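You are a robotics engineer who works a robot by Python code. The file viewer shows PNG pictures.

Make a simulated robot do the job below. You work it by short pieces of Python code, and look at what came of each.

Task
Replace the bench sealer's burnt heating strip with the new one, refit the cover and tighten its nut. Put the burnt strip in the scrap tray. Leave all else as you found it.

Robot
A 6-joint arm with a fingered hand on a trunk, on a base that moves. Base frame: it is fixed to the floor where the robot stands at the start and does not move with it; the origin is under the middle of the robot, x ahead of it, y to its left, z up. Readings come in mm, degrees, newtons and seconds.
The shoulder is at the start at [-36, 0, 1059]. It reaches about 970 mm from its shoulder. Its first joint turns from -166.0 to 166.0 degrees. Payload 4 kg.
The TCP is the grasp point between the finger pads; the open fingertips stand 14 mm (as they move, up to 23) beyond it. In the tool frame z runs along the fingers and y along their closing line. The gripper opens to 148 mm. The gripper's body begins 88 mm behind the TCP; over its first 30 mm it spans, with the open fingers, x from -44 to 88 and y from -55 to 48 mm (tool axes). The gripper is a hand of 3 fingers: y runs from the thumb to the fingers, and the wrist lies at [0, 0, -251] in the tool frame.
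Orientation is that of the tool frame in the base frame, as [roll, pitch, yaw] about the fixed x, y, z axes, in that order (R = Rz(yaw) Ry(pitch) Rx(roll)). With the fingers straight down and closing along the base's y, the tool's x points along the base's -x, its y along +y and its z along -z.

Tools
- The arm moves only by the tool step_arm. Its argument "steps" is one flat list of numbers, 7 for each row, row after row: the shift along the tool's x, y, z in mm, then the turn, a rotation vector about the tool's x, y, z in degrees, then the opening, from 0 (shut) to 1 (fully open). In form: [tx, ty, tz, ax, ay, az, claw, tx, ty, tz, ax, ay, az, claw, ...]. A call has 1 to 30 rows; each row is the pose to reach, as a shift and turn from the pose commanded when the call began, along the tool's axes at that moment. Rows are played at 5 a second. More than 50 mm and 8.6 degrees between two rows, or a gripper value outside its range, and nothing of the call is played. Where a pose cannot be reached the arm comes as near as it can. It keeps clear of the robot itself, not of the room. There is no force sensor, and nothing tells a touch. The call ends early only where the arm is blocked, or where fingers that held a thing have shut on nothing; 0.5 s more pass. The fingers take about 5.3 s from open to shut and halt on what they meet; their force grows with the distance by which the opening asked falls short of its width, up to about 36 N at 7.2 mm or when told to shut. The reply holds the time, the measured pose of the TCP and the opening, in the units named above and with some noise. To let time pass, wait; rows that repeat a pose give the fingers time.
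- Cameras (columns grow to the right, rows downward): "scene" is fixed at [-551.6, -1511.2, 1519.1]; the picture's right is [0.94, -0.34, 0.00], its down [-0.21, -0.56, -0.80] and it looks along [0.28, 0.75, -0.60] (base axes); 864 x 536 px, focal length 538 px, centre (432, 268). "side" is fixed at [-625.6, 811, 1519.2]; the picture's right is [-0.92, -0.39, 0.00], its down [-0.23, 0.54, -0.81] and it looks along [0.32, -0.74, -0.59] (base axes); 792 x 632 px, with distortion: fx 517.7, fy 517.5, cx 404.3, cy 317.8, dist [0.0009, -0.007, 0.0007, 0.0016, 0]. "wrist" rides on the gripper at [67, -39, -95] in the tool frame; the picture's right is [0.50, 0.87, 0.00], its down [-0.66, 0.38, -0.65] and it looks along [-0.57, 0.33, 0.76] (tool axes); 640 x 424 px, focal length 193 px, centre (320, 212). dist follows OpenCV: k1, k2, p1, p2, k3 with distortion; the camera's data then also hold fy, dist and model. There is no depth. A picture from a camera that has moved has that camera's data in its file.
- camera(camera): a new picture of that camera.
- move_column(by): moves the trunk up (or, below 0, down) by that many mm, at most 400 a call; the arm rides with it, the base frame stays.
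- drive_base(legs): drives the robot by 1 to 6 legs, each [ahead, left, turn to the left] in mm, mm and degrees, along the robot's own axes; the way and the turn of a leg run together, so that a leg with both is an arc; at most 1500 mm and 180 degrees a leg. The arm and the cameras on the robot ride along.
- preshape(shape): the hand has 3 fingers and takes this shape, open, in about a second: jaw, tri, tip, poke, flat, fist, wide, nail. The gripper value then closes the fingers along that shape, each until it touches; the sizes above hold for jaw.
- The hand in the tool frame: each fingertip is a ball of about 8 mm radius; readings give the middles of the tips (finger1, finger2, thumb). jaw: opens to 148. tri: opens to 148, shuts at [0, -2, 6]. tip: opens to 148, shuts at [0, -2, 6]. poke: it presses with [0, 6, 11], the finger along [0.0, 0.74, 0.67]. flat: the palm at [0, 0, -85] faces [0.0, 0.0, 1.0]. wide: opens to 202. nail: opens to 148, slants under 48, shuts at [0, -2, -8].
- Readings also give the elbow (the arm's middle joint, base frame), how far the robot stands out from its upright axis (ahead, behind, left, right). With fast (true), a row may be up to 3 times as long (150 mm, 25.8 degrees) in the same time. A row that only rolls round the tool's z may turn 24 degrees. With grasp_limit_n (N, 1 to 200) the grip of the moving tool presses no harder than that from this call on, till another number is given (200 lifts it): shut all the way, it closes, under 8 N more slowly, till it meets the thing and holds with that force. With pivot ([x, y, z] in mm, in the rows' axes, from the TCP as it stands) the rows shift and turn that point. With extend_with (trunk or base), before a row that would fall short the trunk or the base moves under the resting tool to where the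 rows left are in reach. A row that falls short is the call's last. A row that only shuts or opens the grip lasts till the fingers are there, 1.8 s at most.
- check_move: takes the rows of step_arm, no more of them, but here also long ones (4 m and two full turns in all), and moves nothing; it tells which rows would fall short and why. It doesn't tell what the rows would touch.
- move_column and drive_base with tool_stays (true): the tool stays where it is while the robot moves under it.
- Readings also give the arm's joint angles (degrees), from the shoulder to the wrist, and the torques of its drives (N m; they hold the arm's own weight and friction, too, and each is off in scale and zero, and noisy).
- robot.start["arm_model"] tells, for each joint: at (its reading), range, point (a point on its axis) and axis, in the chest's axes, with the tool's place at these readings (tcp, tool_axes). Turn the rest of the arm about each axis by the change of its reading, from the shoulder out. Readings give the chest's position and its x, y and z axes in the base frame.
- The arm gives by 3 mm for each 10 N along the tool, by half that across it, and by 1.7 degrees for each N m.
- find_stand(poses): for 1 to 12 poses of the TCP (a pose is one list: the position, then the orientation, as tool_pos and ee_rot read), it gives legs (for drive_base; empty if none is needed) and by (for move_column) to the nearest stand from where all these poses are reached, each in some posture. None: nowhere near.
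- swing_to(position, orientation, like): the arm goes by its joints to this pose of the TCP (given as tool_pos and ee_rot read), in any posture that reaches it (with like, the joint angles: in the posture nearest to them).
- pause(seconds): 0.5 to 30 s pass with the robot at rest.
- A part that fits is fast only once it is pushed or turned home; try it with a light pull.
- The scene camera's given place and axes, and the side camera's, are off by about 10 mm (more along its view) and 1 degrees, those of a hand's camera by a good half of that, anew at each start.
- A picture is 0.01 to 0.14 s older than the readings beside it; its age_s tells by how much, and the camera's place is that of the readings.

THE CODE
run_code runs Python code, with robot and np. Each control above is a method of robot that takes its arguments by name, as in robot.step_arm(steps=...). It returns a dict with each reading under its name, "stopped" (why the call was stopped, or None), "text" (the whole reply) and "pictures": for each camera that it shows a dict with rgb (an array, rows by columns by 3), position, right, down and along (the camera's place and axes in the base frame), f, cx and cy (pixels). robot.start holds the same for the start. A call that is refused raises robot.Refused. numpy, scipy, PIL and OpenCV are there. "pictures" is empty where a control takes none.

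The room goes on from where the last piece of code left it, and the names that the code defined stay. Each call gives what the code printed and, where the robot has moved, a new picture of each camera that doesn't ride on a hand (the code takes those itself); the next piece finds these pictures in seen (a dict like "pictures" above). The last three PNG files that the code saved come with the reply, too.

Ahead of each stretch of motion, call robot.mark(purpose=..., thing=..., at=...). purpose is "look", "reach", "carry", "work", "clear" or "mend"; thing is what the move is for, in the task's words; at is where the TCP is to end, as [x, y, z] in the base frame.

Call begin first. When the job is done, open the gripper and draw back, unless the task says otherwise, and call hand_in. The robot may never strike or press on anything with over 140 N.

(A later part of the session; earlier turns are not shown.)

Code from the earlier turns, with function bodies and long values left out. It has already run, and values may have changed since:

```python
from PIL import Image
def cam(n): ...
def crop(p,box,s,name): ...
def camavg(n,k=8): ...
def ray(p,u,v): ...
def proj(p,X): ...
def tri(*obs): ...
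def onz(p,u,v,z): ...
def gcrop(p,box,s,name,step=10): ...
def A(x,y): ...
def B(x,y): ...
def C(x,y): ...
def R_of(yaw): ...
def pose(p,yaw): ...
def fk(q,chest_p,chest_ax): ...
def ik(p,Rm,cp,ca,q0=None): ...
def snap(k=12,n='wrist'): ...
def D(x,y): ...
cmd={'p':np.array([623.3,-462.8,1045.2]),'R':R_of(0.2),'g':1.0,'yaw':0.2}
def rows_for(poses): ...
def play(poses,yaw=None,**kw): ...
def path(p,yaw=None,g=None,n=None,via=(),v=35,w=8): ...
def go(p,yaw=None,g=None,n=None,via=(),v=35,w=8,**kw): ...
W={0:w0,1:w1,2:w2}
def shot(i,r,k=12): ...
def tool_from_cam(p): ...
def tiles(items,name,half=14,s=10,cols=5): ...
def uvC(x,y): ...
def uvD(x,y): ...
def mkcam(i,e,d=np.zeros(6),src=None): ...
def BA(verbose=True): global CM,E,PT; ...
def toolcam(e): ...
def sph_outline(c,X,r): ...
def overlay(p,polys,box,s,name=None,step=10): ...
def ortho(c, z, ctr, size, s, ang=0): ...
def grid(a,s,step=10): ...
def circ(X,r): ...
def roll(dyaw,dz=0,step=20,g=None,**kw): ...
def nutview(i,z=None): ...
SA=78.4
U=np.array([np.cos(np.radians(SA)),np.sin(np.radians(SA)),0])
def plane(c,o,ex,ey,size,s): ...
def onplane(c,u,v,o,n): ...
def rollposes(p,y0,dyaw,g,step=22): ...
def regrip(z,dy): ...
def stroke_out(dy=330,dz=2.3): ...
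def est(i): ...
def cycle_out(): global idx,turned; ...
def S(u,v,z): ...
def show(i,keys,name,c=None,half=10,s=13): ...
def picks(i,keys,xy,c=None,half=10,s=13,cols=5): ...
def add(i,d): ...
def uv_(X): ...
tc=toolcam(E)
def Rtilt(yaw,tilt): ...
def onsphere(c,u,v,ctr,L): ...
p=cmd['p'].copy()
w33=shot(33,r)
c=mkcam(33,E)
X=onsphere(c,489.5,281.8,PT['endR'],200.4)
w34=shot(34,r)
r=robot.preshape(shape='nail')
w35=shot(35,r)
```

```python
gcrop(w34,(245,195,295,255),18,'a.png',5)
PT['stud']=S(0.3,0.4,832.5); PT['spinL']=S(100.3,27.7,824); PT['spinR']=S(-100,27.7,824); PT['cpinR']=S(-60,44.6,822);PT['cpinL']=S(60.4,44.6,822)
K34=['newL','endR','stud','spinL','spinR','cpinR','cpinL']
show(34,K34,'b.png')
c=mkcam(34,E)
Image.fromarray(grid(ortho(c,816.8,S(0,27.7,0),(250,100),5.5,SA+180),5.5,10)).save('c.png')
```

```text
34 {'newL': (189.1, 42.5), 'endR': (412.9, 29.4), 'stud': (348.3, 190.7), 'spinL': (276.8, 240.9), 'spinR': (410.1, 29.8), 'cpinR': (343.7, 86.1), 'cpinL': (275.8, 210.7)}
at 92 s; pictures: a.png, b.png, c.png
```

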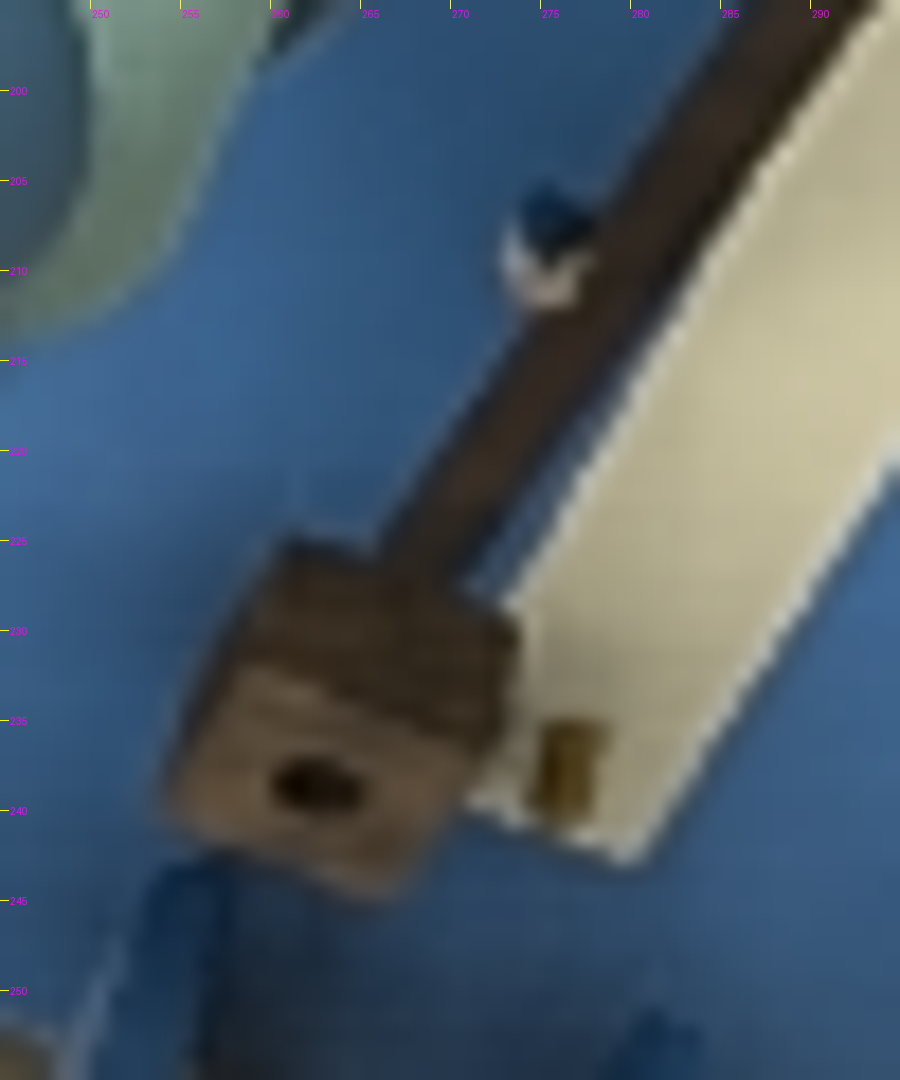

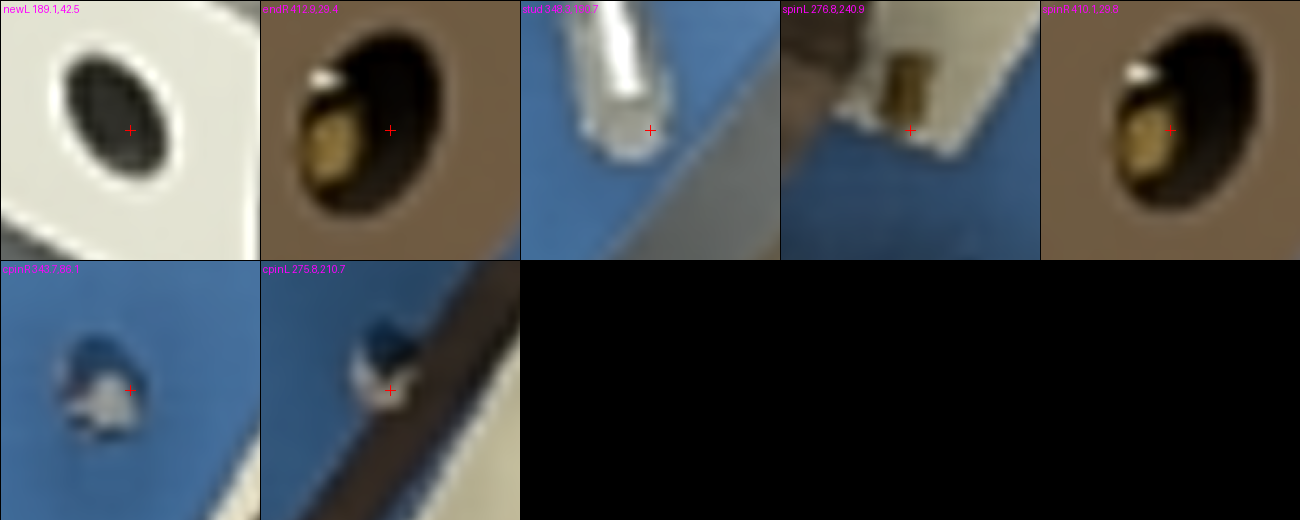

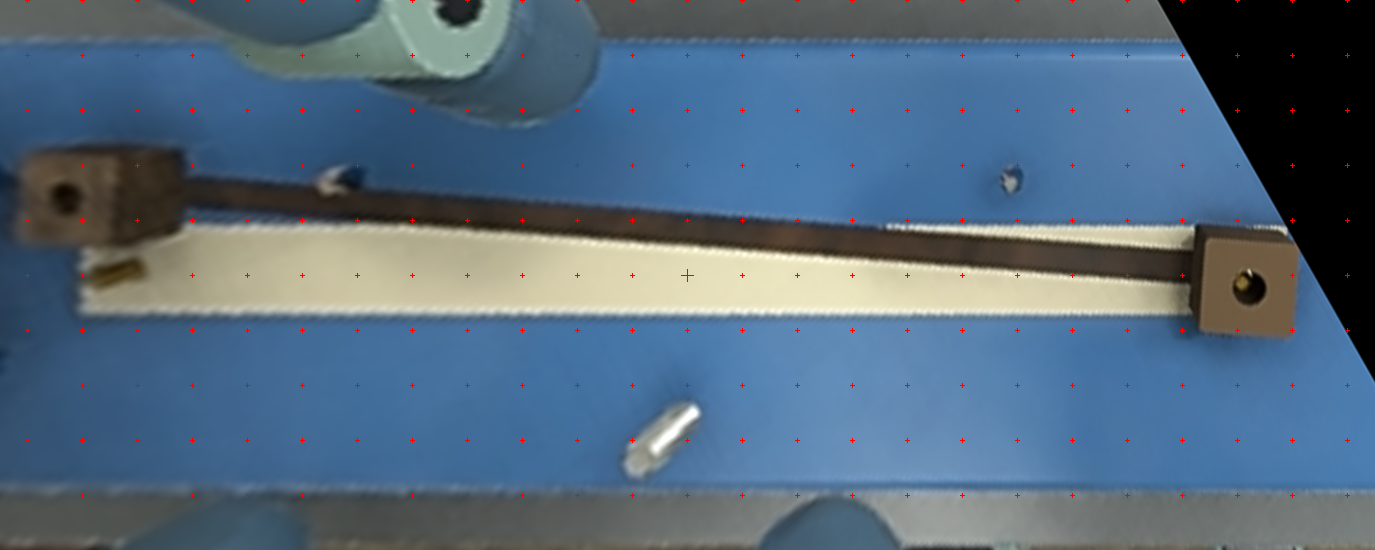

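```python
YA=74.05; Ua=np.array([np.cos(np.radians(YA)),np.sin(np.radians(YA)),0]); Va=np.array([Ua[1],-Ua[0],0])
GP=S(-1,35.1,0)-2.3*Va
OFF=np.array([0.2,-1.7,-0.4])
ps=path(GP+[0,0,850]-OFF,YA,0.33,n=18)
ps+=[(GP+[0,0,z]-OFF,R_of(YA),g) for z,g in ((847,.29),(844,.25),(841,.21),(838,.17),(835,.17),(832,.17))]
r=play(ps,yaw=YA,grasp_limit_n=200)
w36=shot(36,r); print(uv_(est(36)),uv_(GP)); crop(w36,(0,0,640,424),2,'c.png')
overlay(w36,[sph_outline(tc,t_,8) for t_ in r['fingertips']],(255,170,395,270),8,'a.png')
sc=camavg('scene'); crop(sc,(605,110,675,180),13,'b.png')
```

```text
t 97.5 stopped None pos [595.2, -237.2, 831.6] err [-1.4 -2.1 -0.8] rerr [ 0.23 -0.27 -0.05] grip 24.0
  q [-4.2, 19.1, 0.0, 122.2, -1.1, 28.5, -158.7] tau [0.58, -15.81, -0.85, -4.02, 0.08, -0.1, -0.02] tips [[17.6, 9.9, -8.6], [-16.9, 10.6, -7.6], [-0.3, -19.9, -7.9]]
[-3.000e-01  3.200e+01  8.319e+02] [-0.8 32.8  0. ]
at 98 s; pictures: scene, side, c.png, a.png, b.png
```

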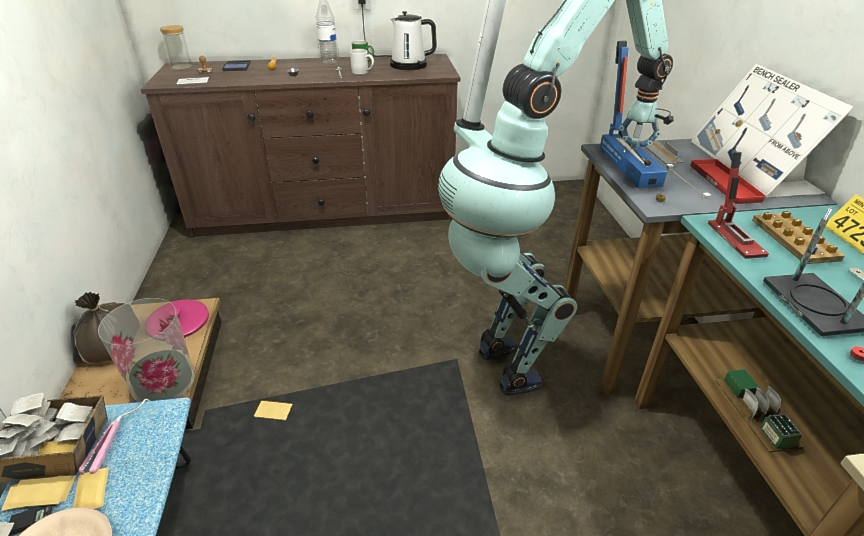

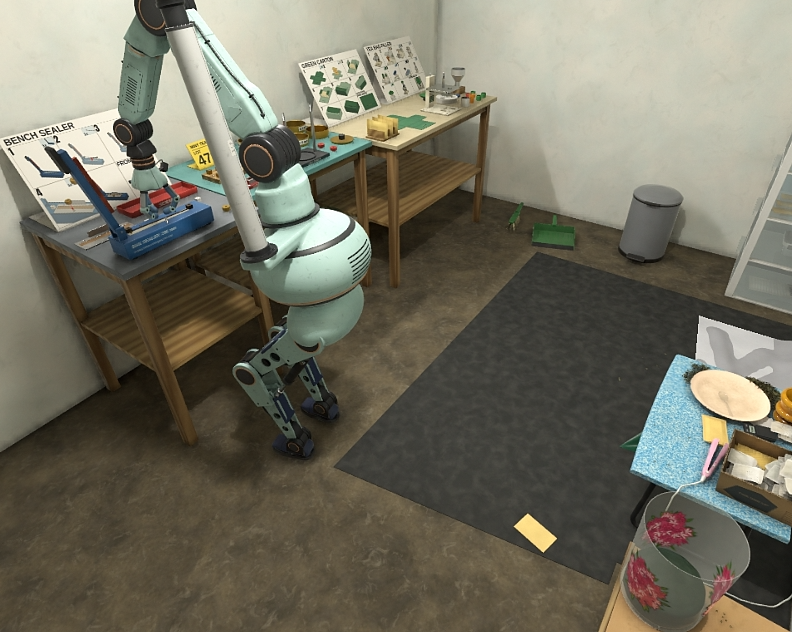

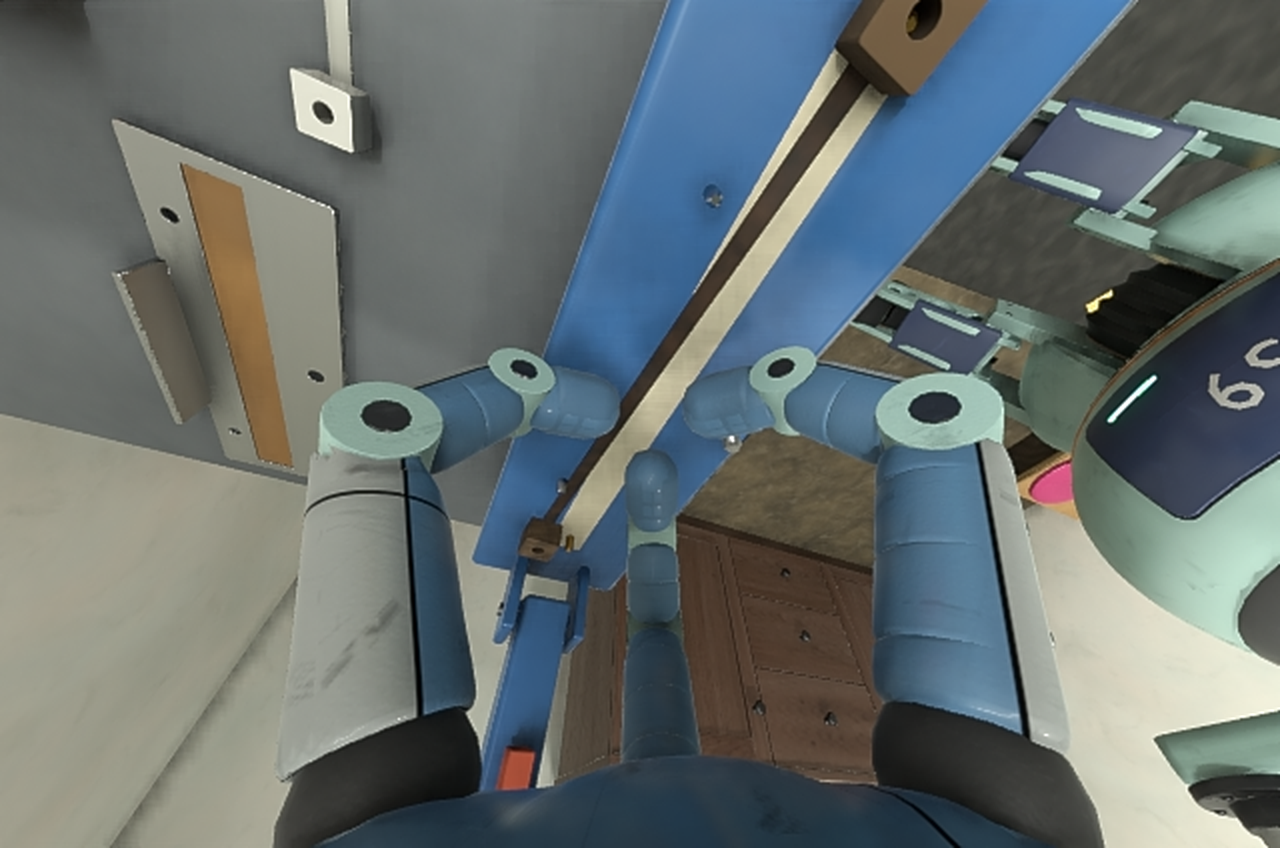

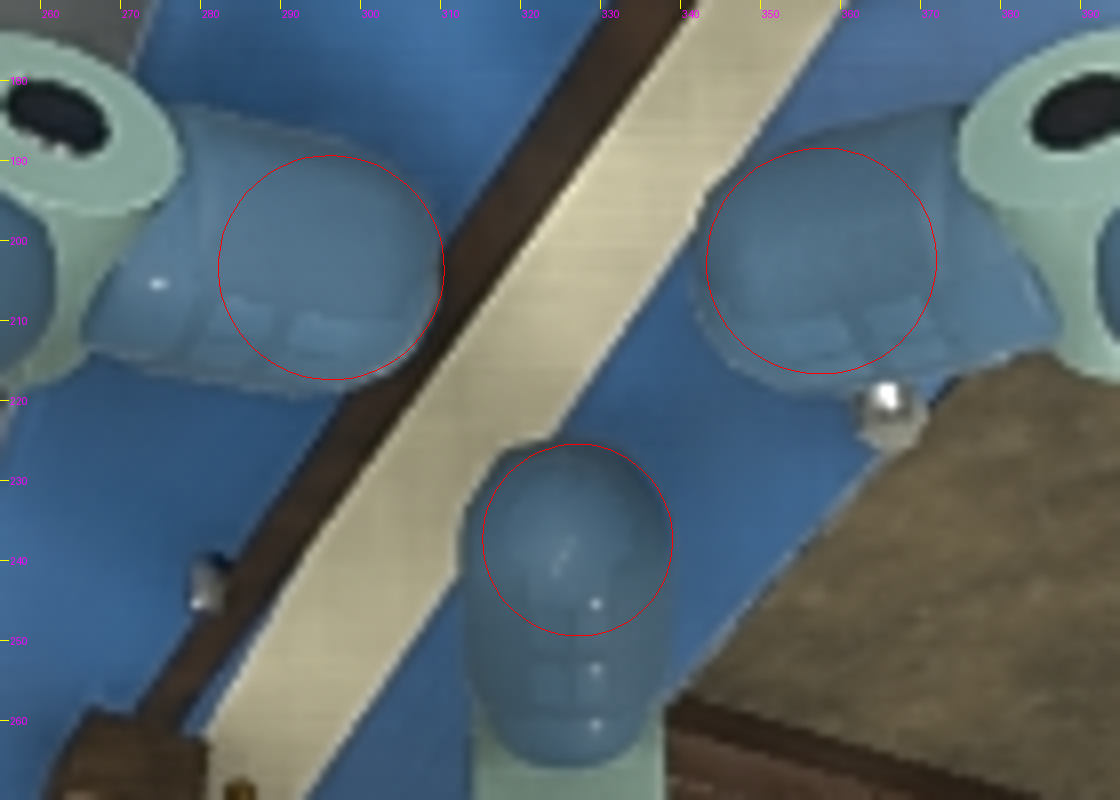

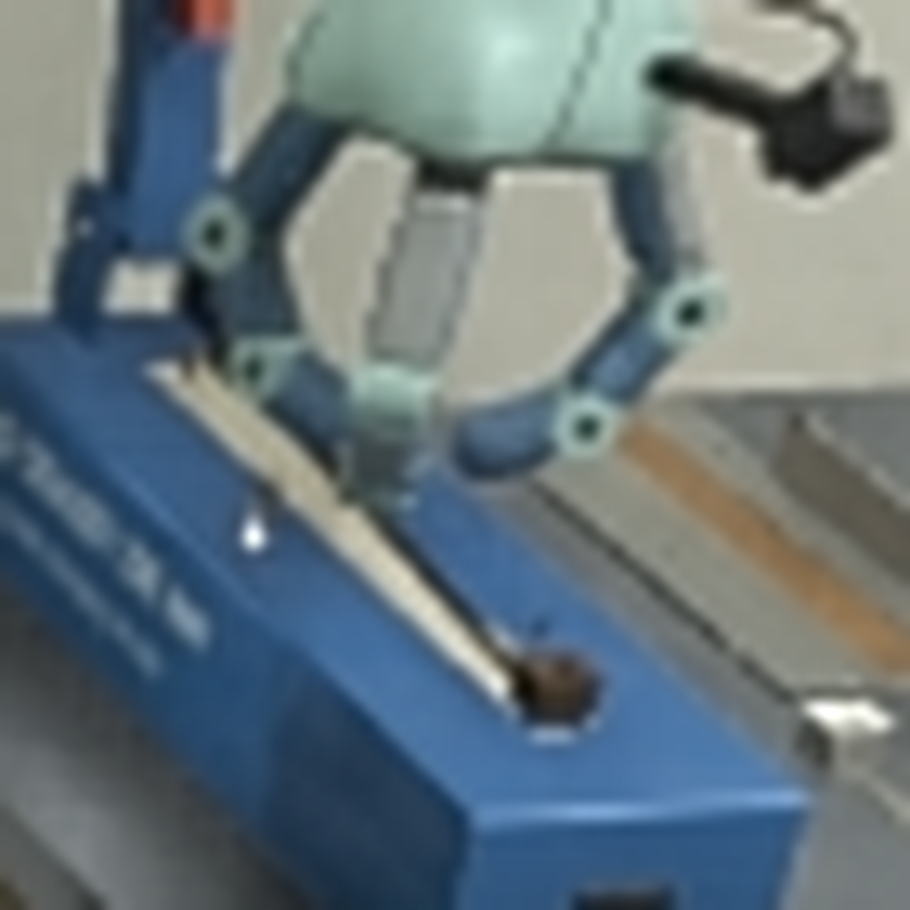

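```python
p=cmd['p'].copy()+0.4*Va
r=play([(np.array([p[0],p[1],z]),R_of(YA),.17) for z in (827,823,820.5,819.3)])
w37=shot(37,r); print(uv_(est(37)),est(37)-cmd['p'])
overlay(w37,[sph_outline(tc,t_,8) for t_ in r['fingertips']],(255,170,395,270),8,'a.png')
```

```text
t 98.5 stopped None pos [596.6, -236.3, 818.0] err [-0.3 -1.1 -1.3] rerr [ 0.23 -0.28 -0.15] grip 24.4
  q [-4.0, 20.9, 0.0, 122.2, -1.1, 26.8, -158.9] tau [0.12, -16.25, -0.75, -4.03, -0.01, -0.11, 0.02] tips [[17.6, 10.5, -7.4], [-17.9, 10.2, -7.2], [1.4, -20.4, -7.5]]
[ -1.1  33.1 818.8] [ 0.0436309  -1.90682886 -0.54803607]
at 99 s; pictures: scene, side, a.png
```

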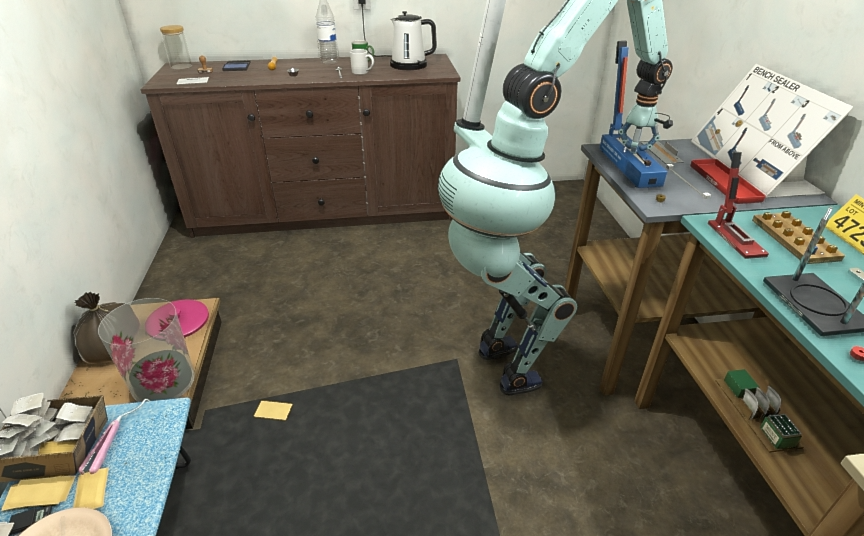

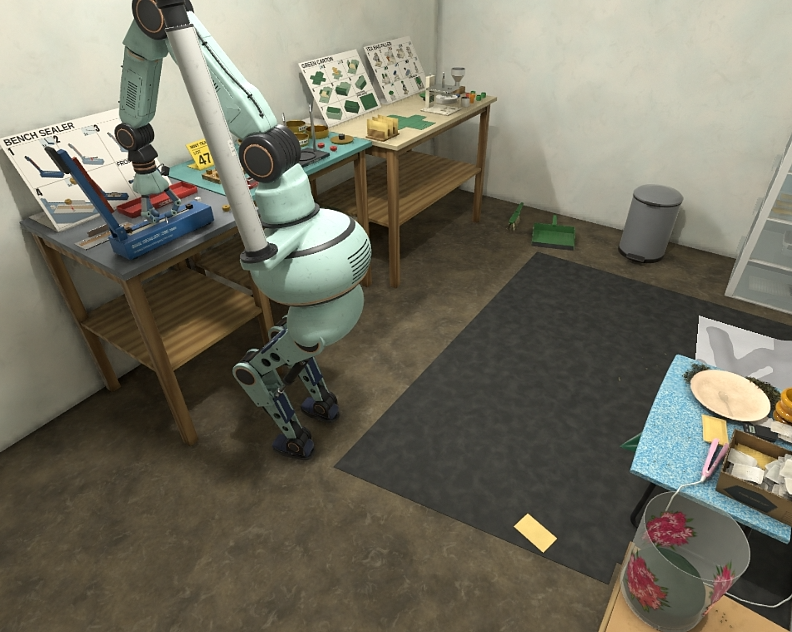

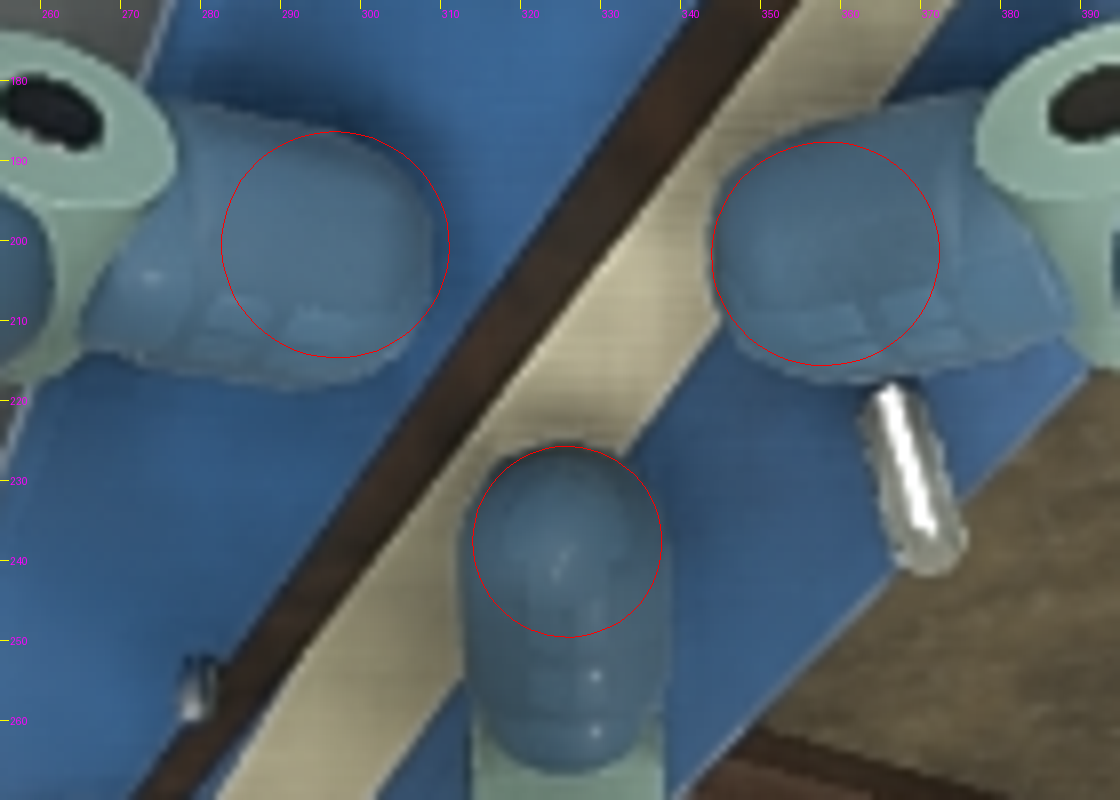

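```python
r=play([(np.array([p[0],p[1],817.0]),R_of(YA),.17)])
w38=shot(38,r); print(uv_(est(38)),est(38)-cmd['p'])
overlay(w38,[sph_outline(tc,t_,8) for t_ in r['fingertips']],(255,170,395,270),8,'a.png')
```

```text
t 99.1 stopped None pos [596.4, -236.4, 816.8] err [-0.5 -1.2 -0.2] rerr [ 0.26 -0.18 -0.05] grip 24.4
  q [-4.1, 21.3, 0.0, 122.3, -1.1, 26.3, -158.8] tau [0.82, -15.89, -0.61, -3.9, 0.19, -0.02, -0.05] tips [[17.6, 10.5, -7.4], [-17.9, 10.2, -7.2], [1.4, -20.4, -7.5]]
[ -0.   32.6 816.4] [-0.17526167 -0.75190661 -0.55430431]
at 99 s; pictures: scene, side, a.png
```

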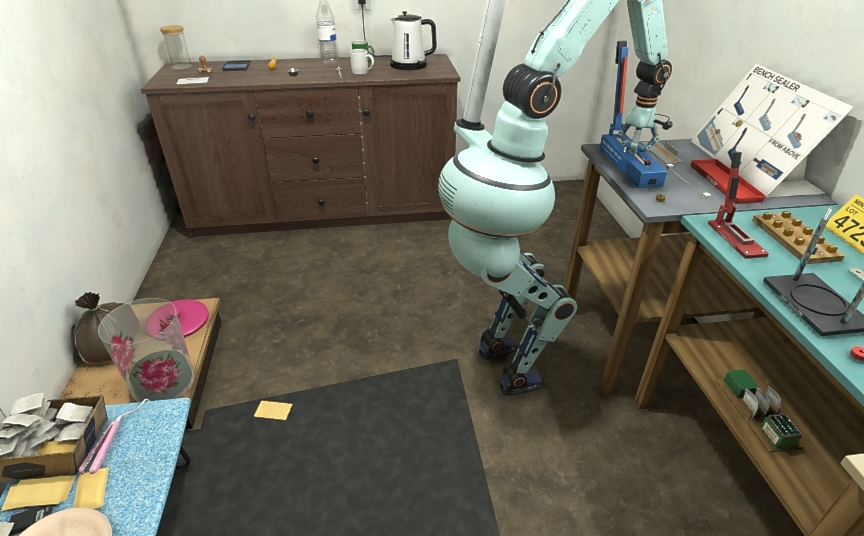

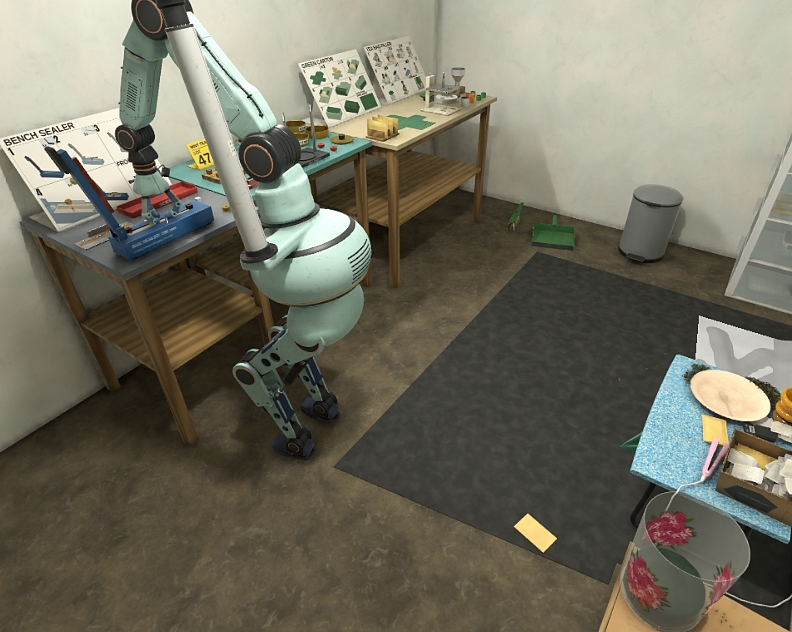

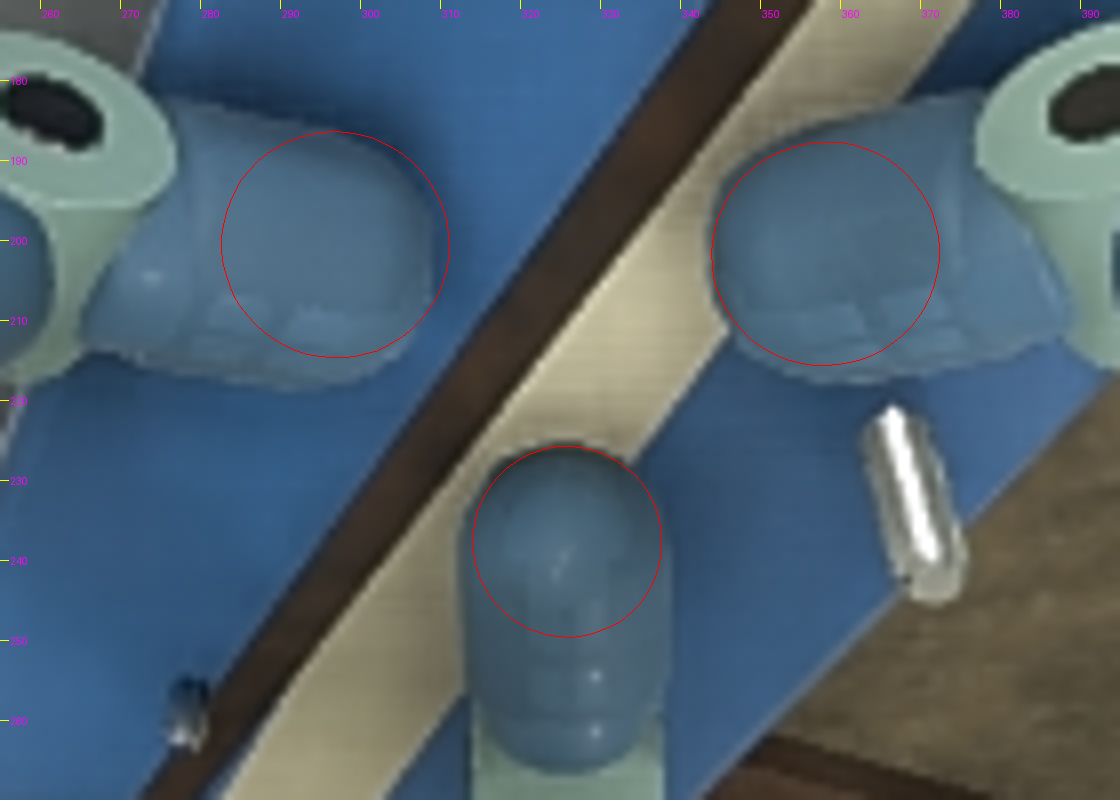

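```python
r=play([(np.array([p[0],p[1],815.0]),R_of(YA),.17)])
w39=shot(39,r); print(uv_(est(39)),est(39)-cmd['p'])
overlay(w39,[sph_outline(tc,t_,8) for t_ in r['fingertips']],(255,170,395,270),8,'a.png')
```

```text
t 99.4 stopped None pos [597.2, -236.4, 815.0] err [ 0.3 -1.2  0. ] rerr [ 0.33 -0.3  -0.05] grip 24.9
  q [-4.1, 21.4, 0.0, 122.3, -1.1, 26.2, -158.9] tau [1.05, -14.15, -0.76, -2.89, 0.15, -0.22, -0.07] tips [[17.6, 10.5, -7.4], [-17.9, 10.2, -7.2], [1.4, -20.4, -7.5]]
[-5.000e-01  3.300e+01  8.153e+02] [ 0.01478202 -1.33796633  0.25385651]
at 99 s; pictures: scene, side, a.png
```

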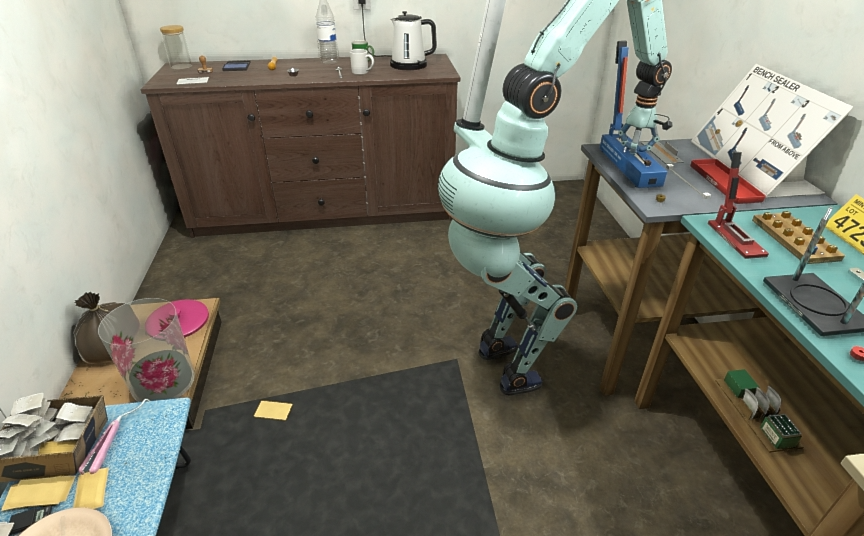

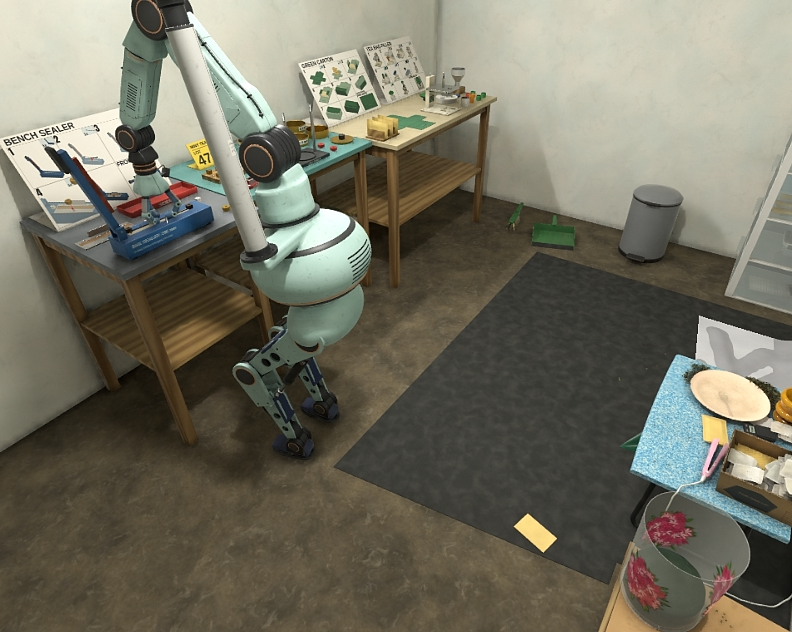

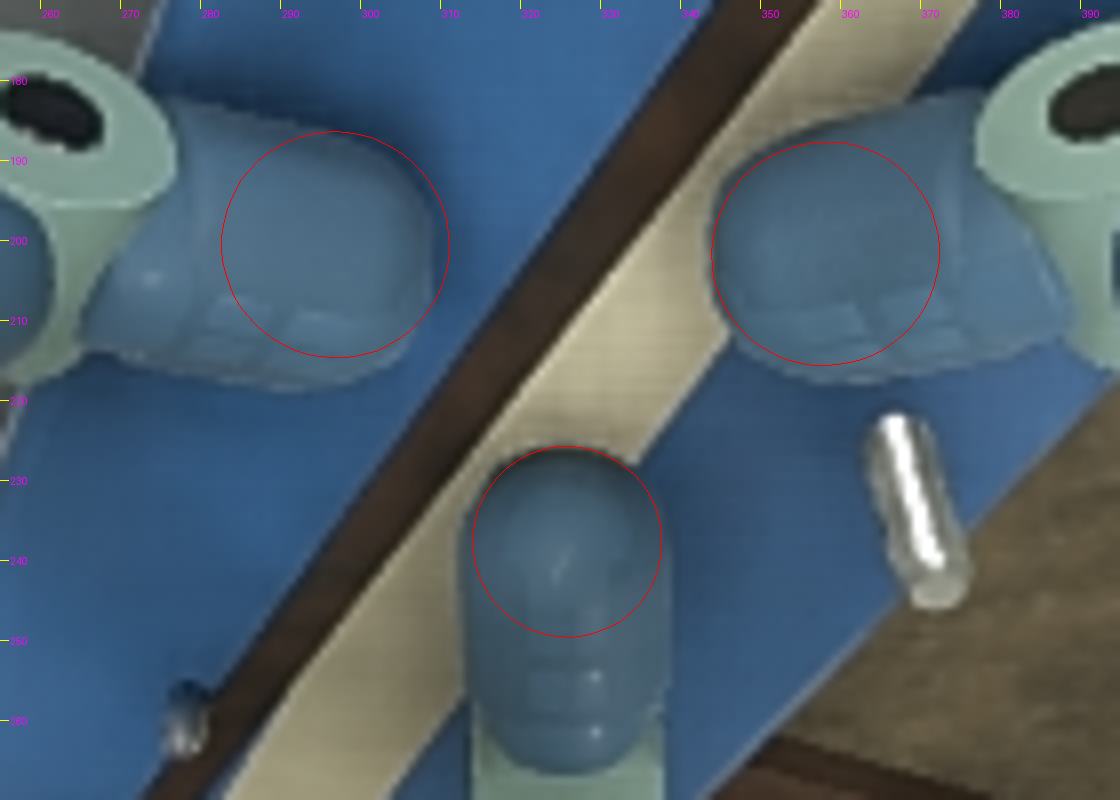

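```python
r=play([(cmd['p'],R_of(YA),0.0)],grasp_limit_n=5)
w40=shot(40,r); print(uv_(est(40)),est(40)-cmd['p'])
overlay(w40,[sph_outline(tc,t_,8) for t_ in r['fingertips']],(255,170,395,290),8,'a.png'); crop(w40,(0,0,640,424),2,'c.png')
tiles([(f'{i}',W[i],*uv) for uv in ((462,30),(266,290),(380,130)) for i in (39,40)],'b.png',half=22,s=9,cols=2)
```

```text
t 101.3 stopped None pos [596.6, -235.4, 814.6] err [-0.3 -0.2 -0.4] rerr [ 0.33 -0.3  -0.05] grip 6.8
  q [-4.2, 21.4, 0.0, 122.3, -1.1, 26.1, -158.8] tau [1.59, -15.13, -0.9, -3.06, -0.28, -0.04, 0.04] tips [[8.7, 4.1, -11.2], [-6.1, 7.8, -9.4], [0.2, -11.4, -9.1]]
[8.000e-01 3.270e+01 8.145e+02] [ 0.01710502 -0.02278056 -0.52599355]
at 101 s; pictures: scene, side, a.png, c.png, b.png
```

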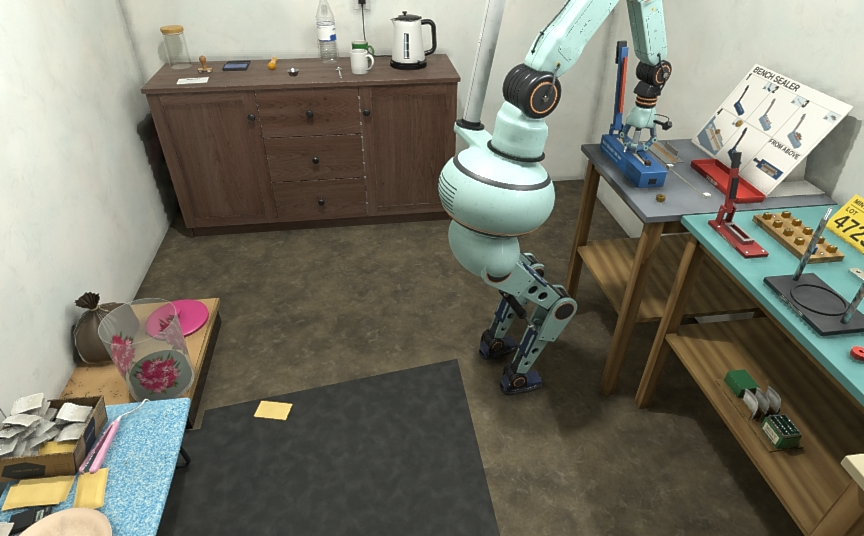

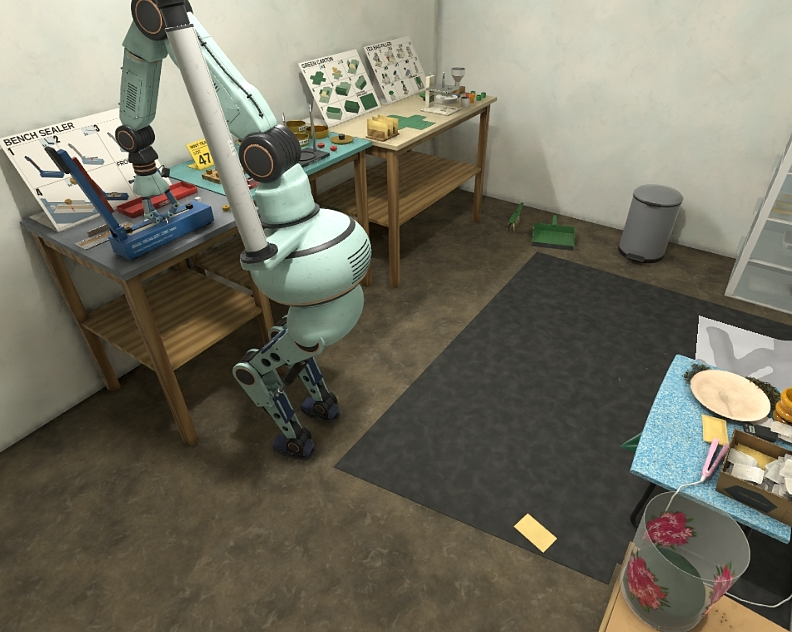

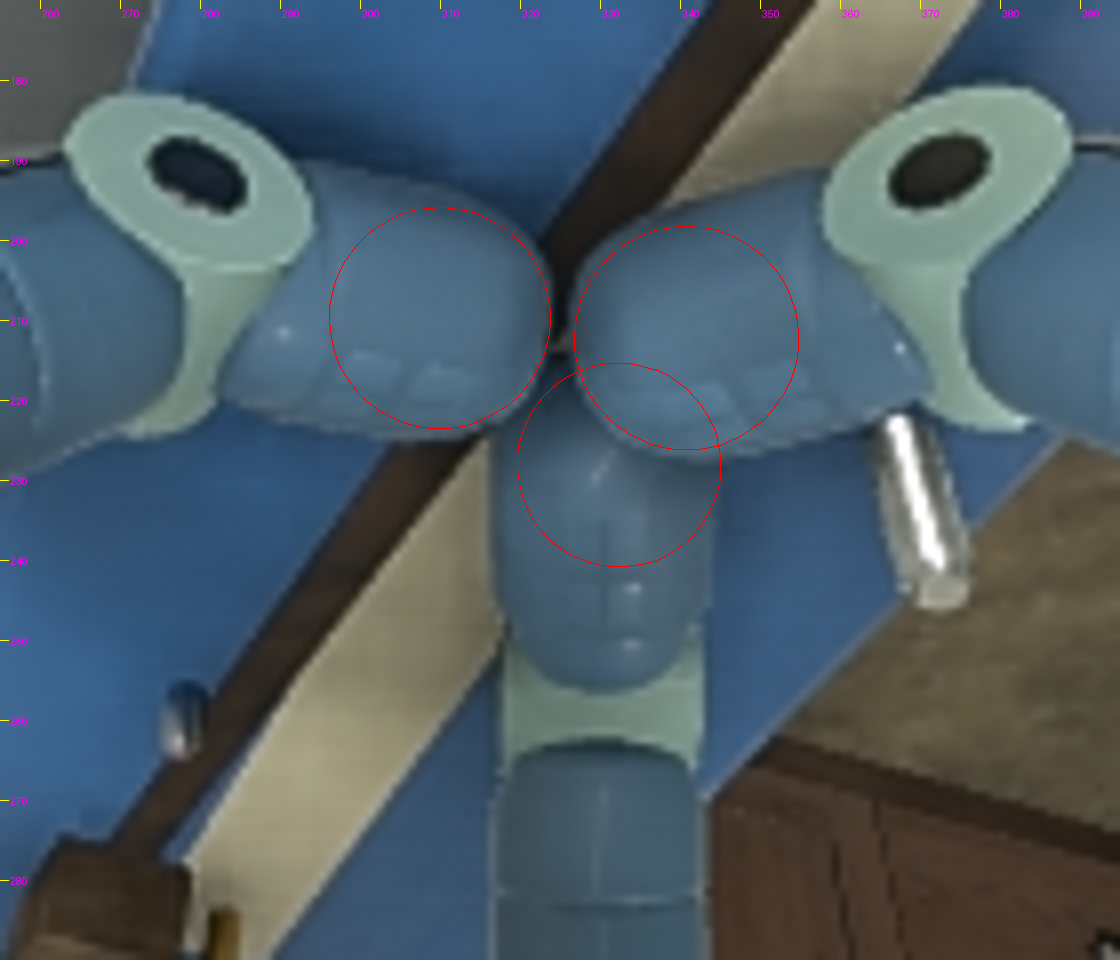

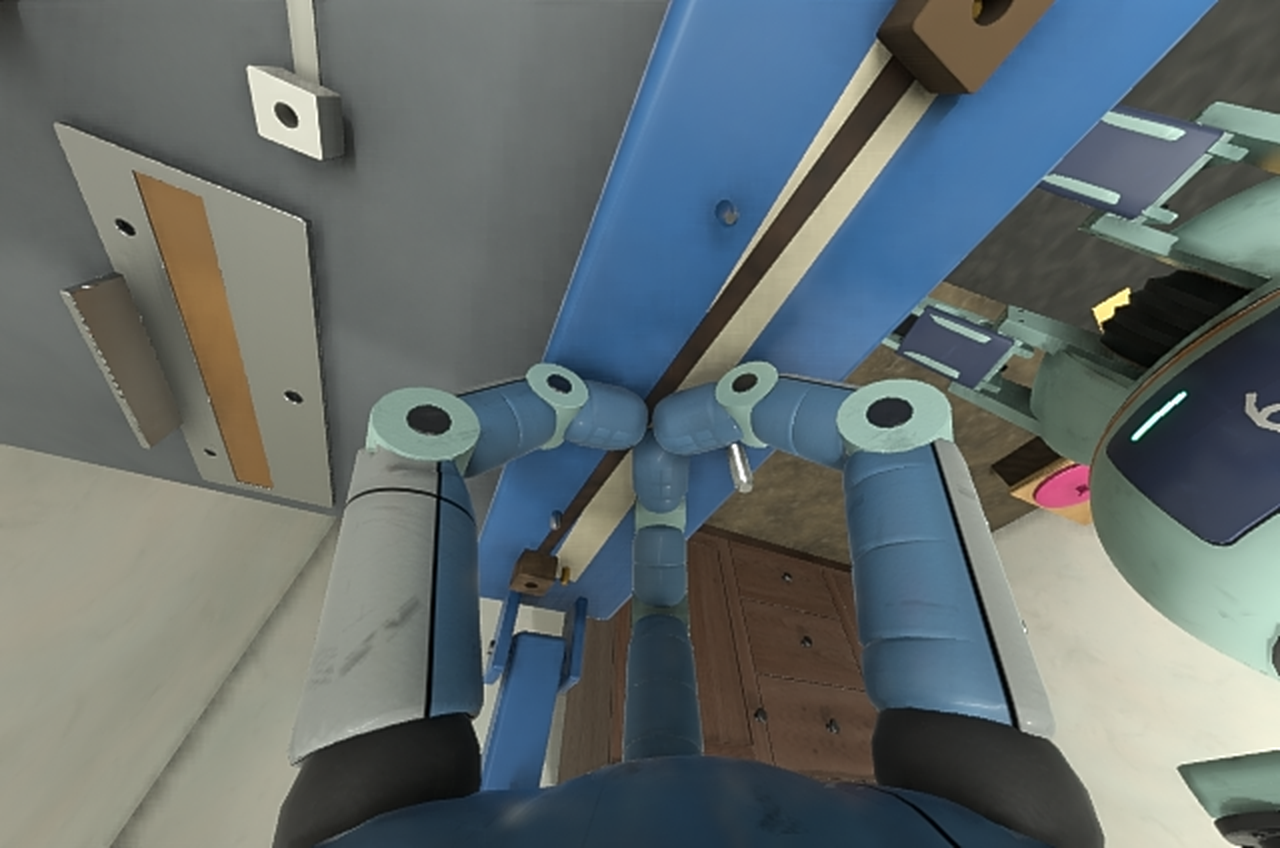

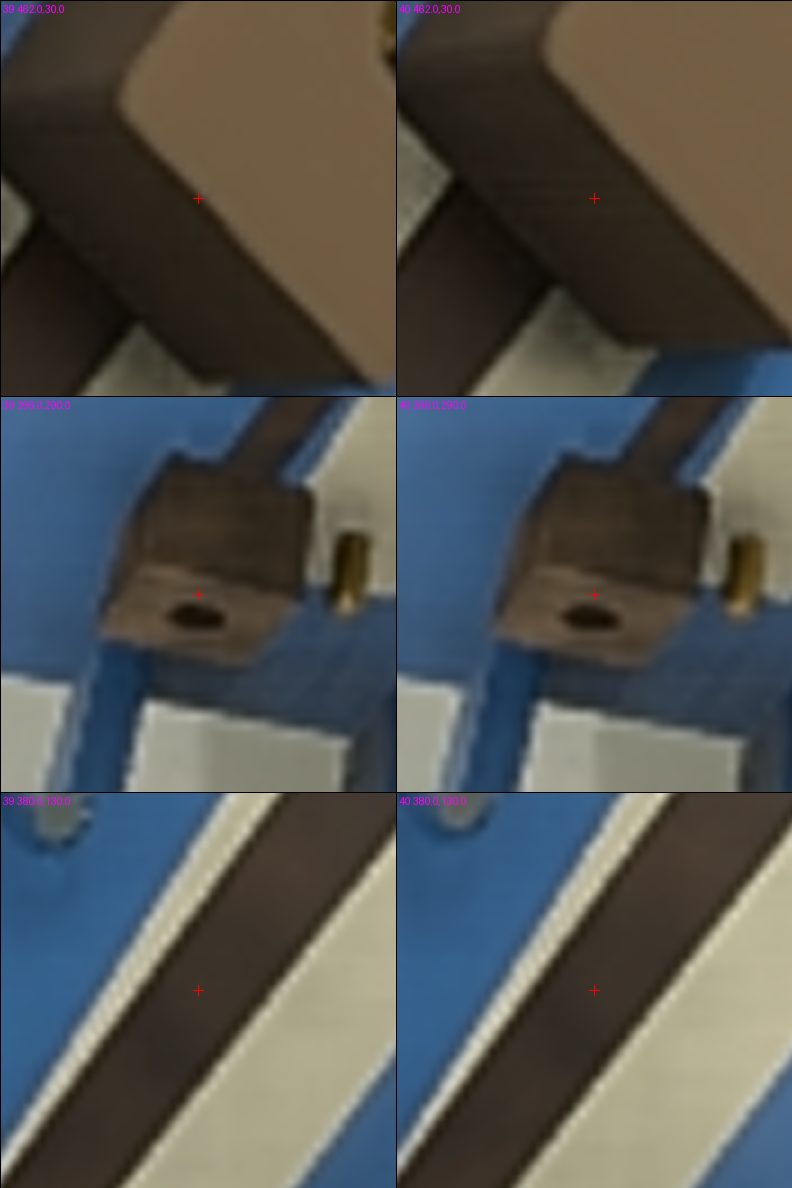

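```python
robot.mark(purpose='carry',thing="burnt heating strip",at=[830,-430,775])
p=cmd['p'].copy()
r=play([(p+[0,0,dz],R_of(YA),0.0) for dz in (2,5)])
w41=shot(41,r); print(uv_(est(41)),est(41)-cmd['p'])
overlay(w41,[sph_outline(tc,t_,8) for t_ in r['fingertips']],(255,170,395,300),8,'a.png'); crop(w41,(0,0,640,424),2,'c.png')
tiles([(f'{i}',W[i],*uv) for uv in ((462,30),(266,290),(380,130)) for i in (40,41)],'b.png',half=22,s=9,cols=2)
```

```text
t 102.0 stopped None pos [596.1, -236.4, 818.9] err [-0.8 -1.2 -1.1] rerr [ 0.33 -0.3  -0.05] grip 5.5
  q [-4.1, 21.0, 0.0, 122.3, -1.1, 26.6, -158.9] tau [1.3, -16.76, -0.82, -4.87, -0.27, -0.21, 0.05] tips [[8.7, 4.1, -11.2], [-5.3, 7.2, -8.0], [-0.2, -11.4, -7.8]]
[-5.000e-01  3.210e+01  8.187e+02] [-0.802098   -1.10591887 -1.33052045]
at 102 s; pictures: scene, side, a.png, c.png, b.png
```

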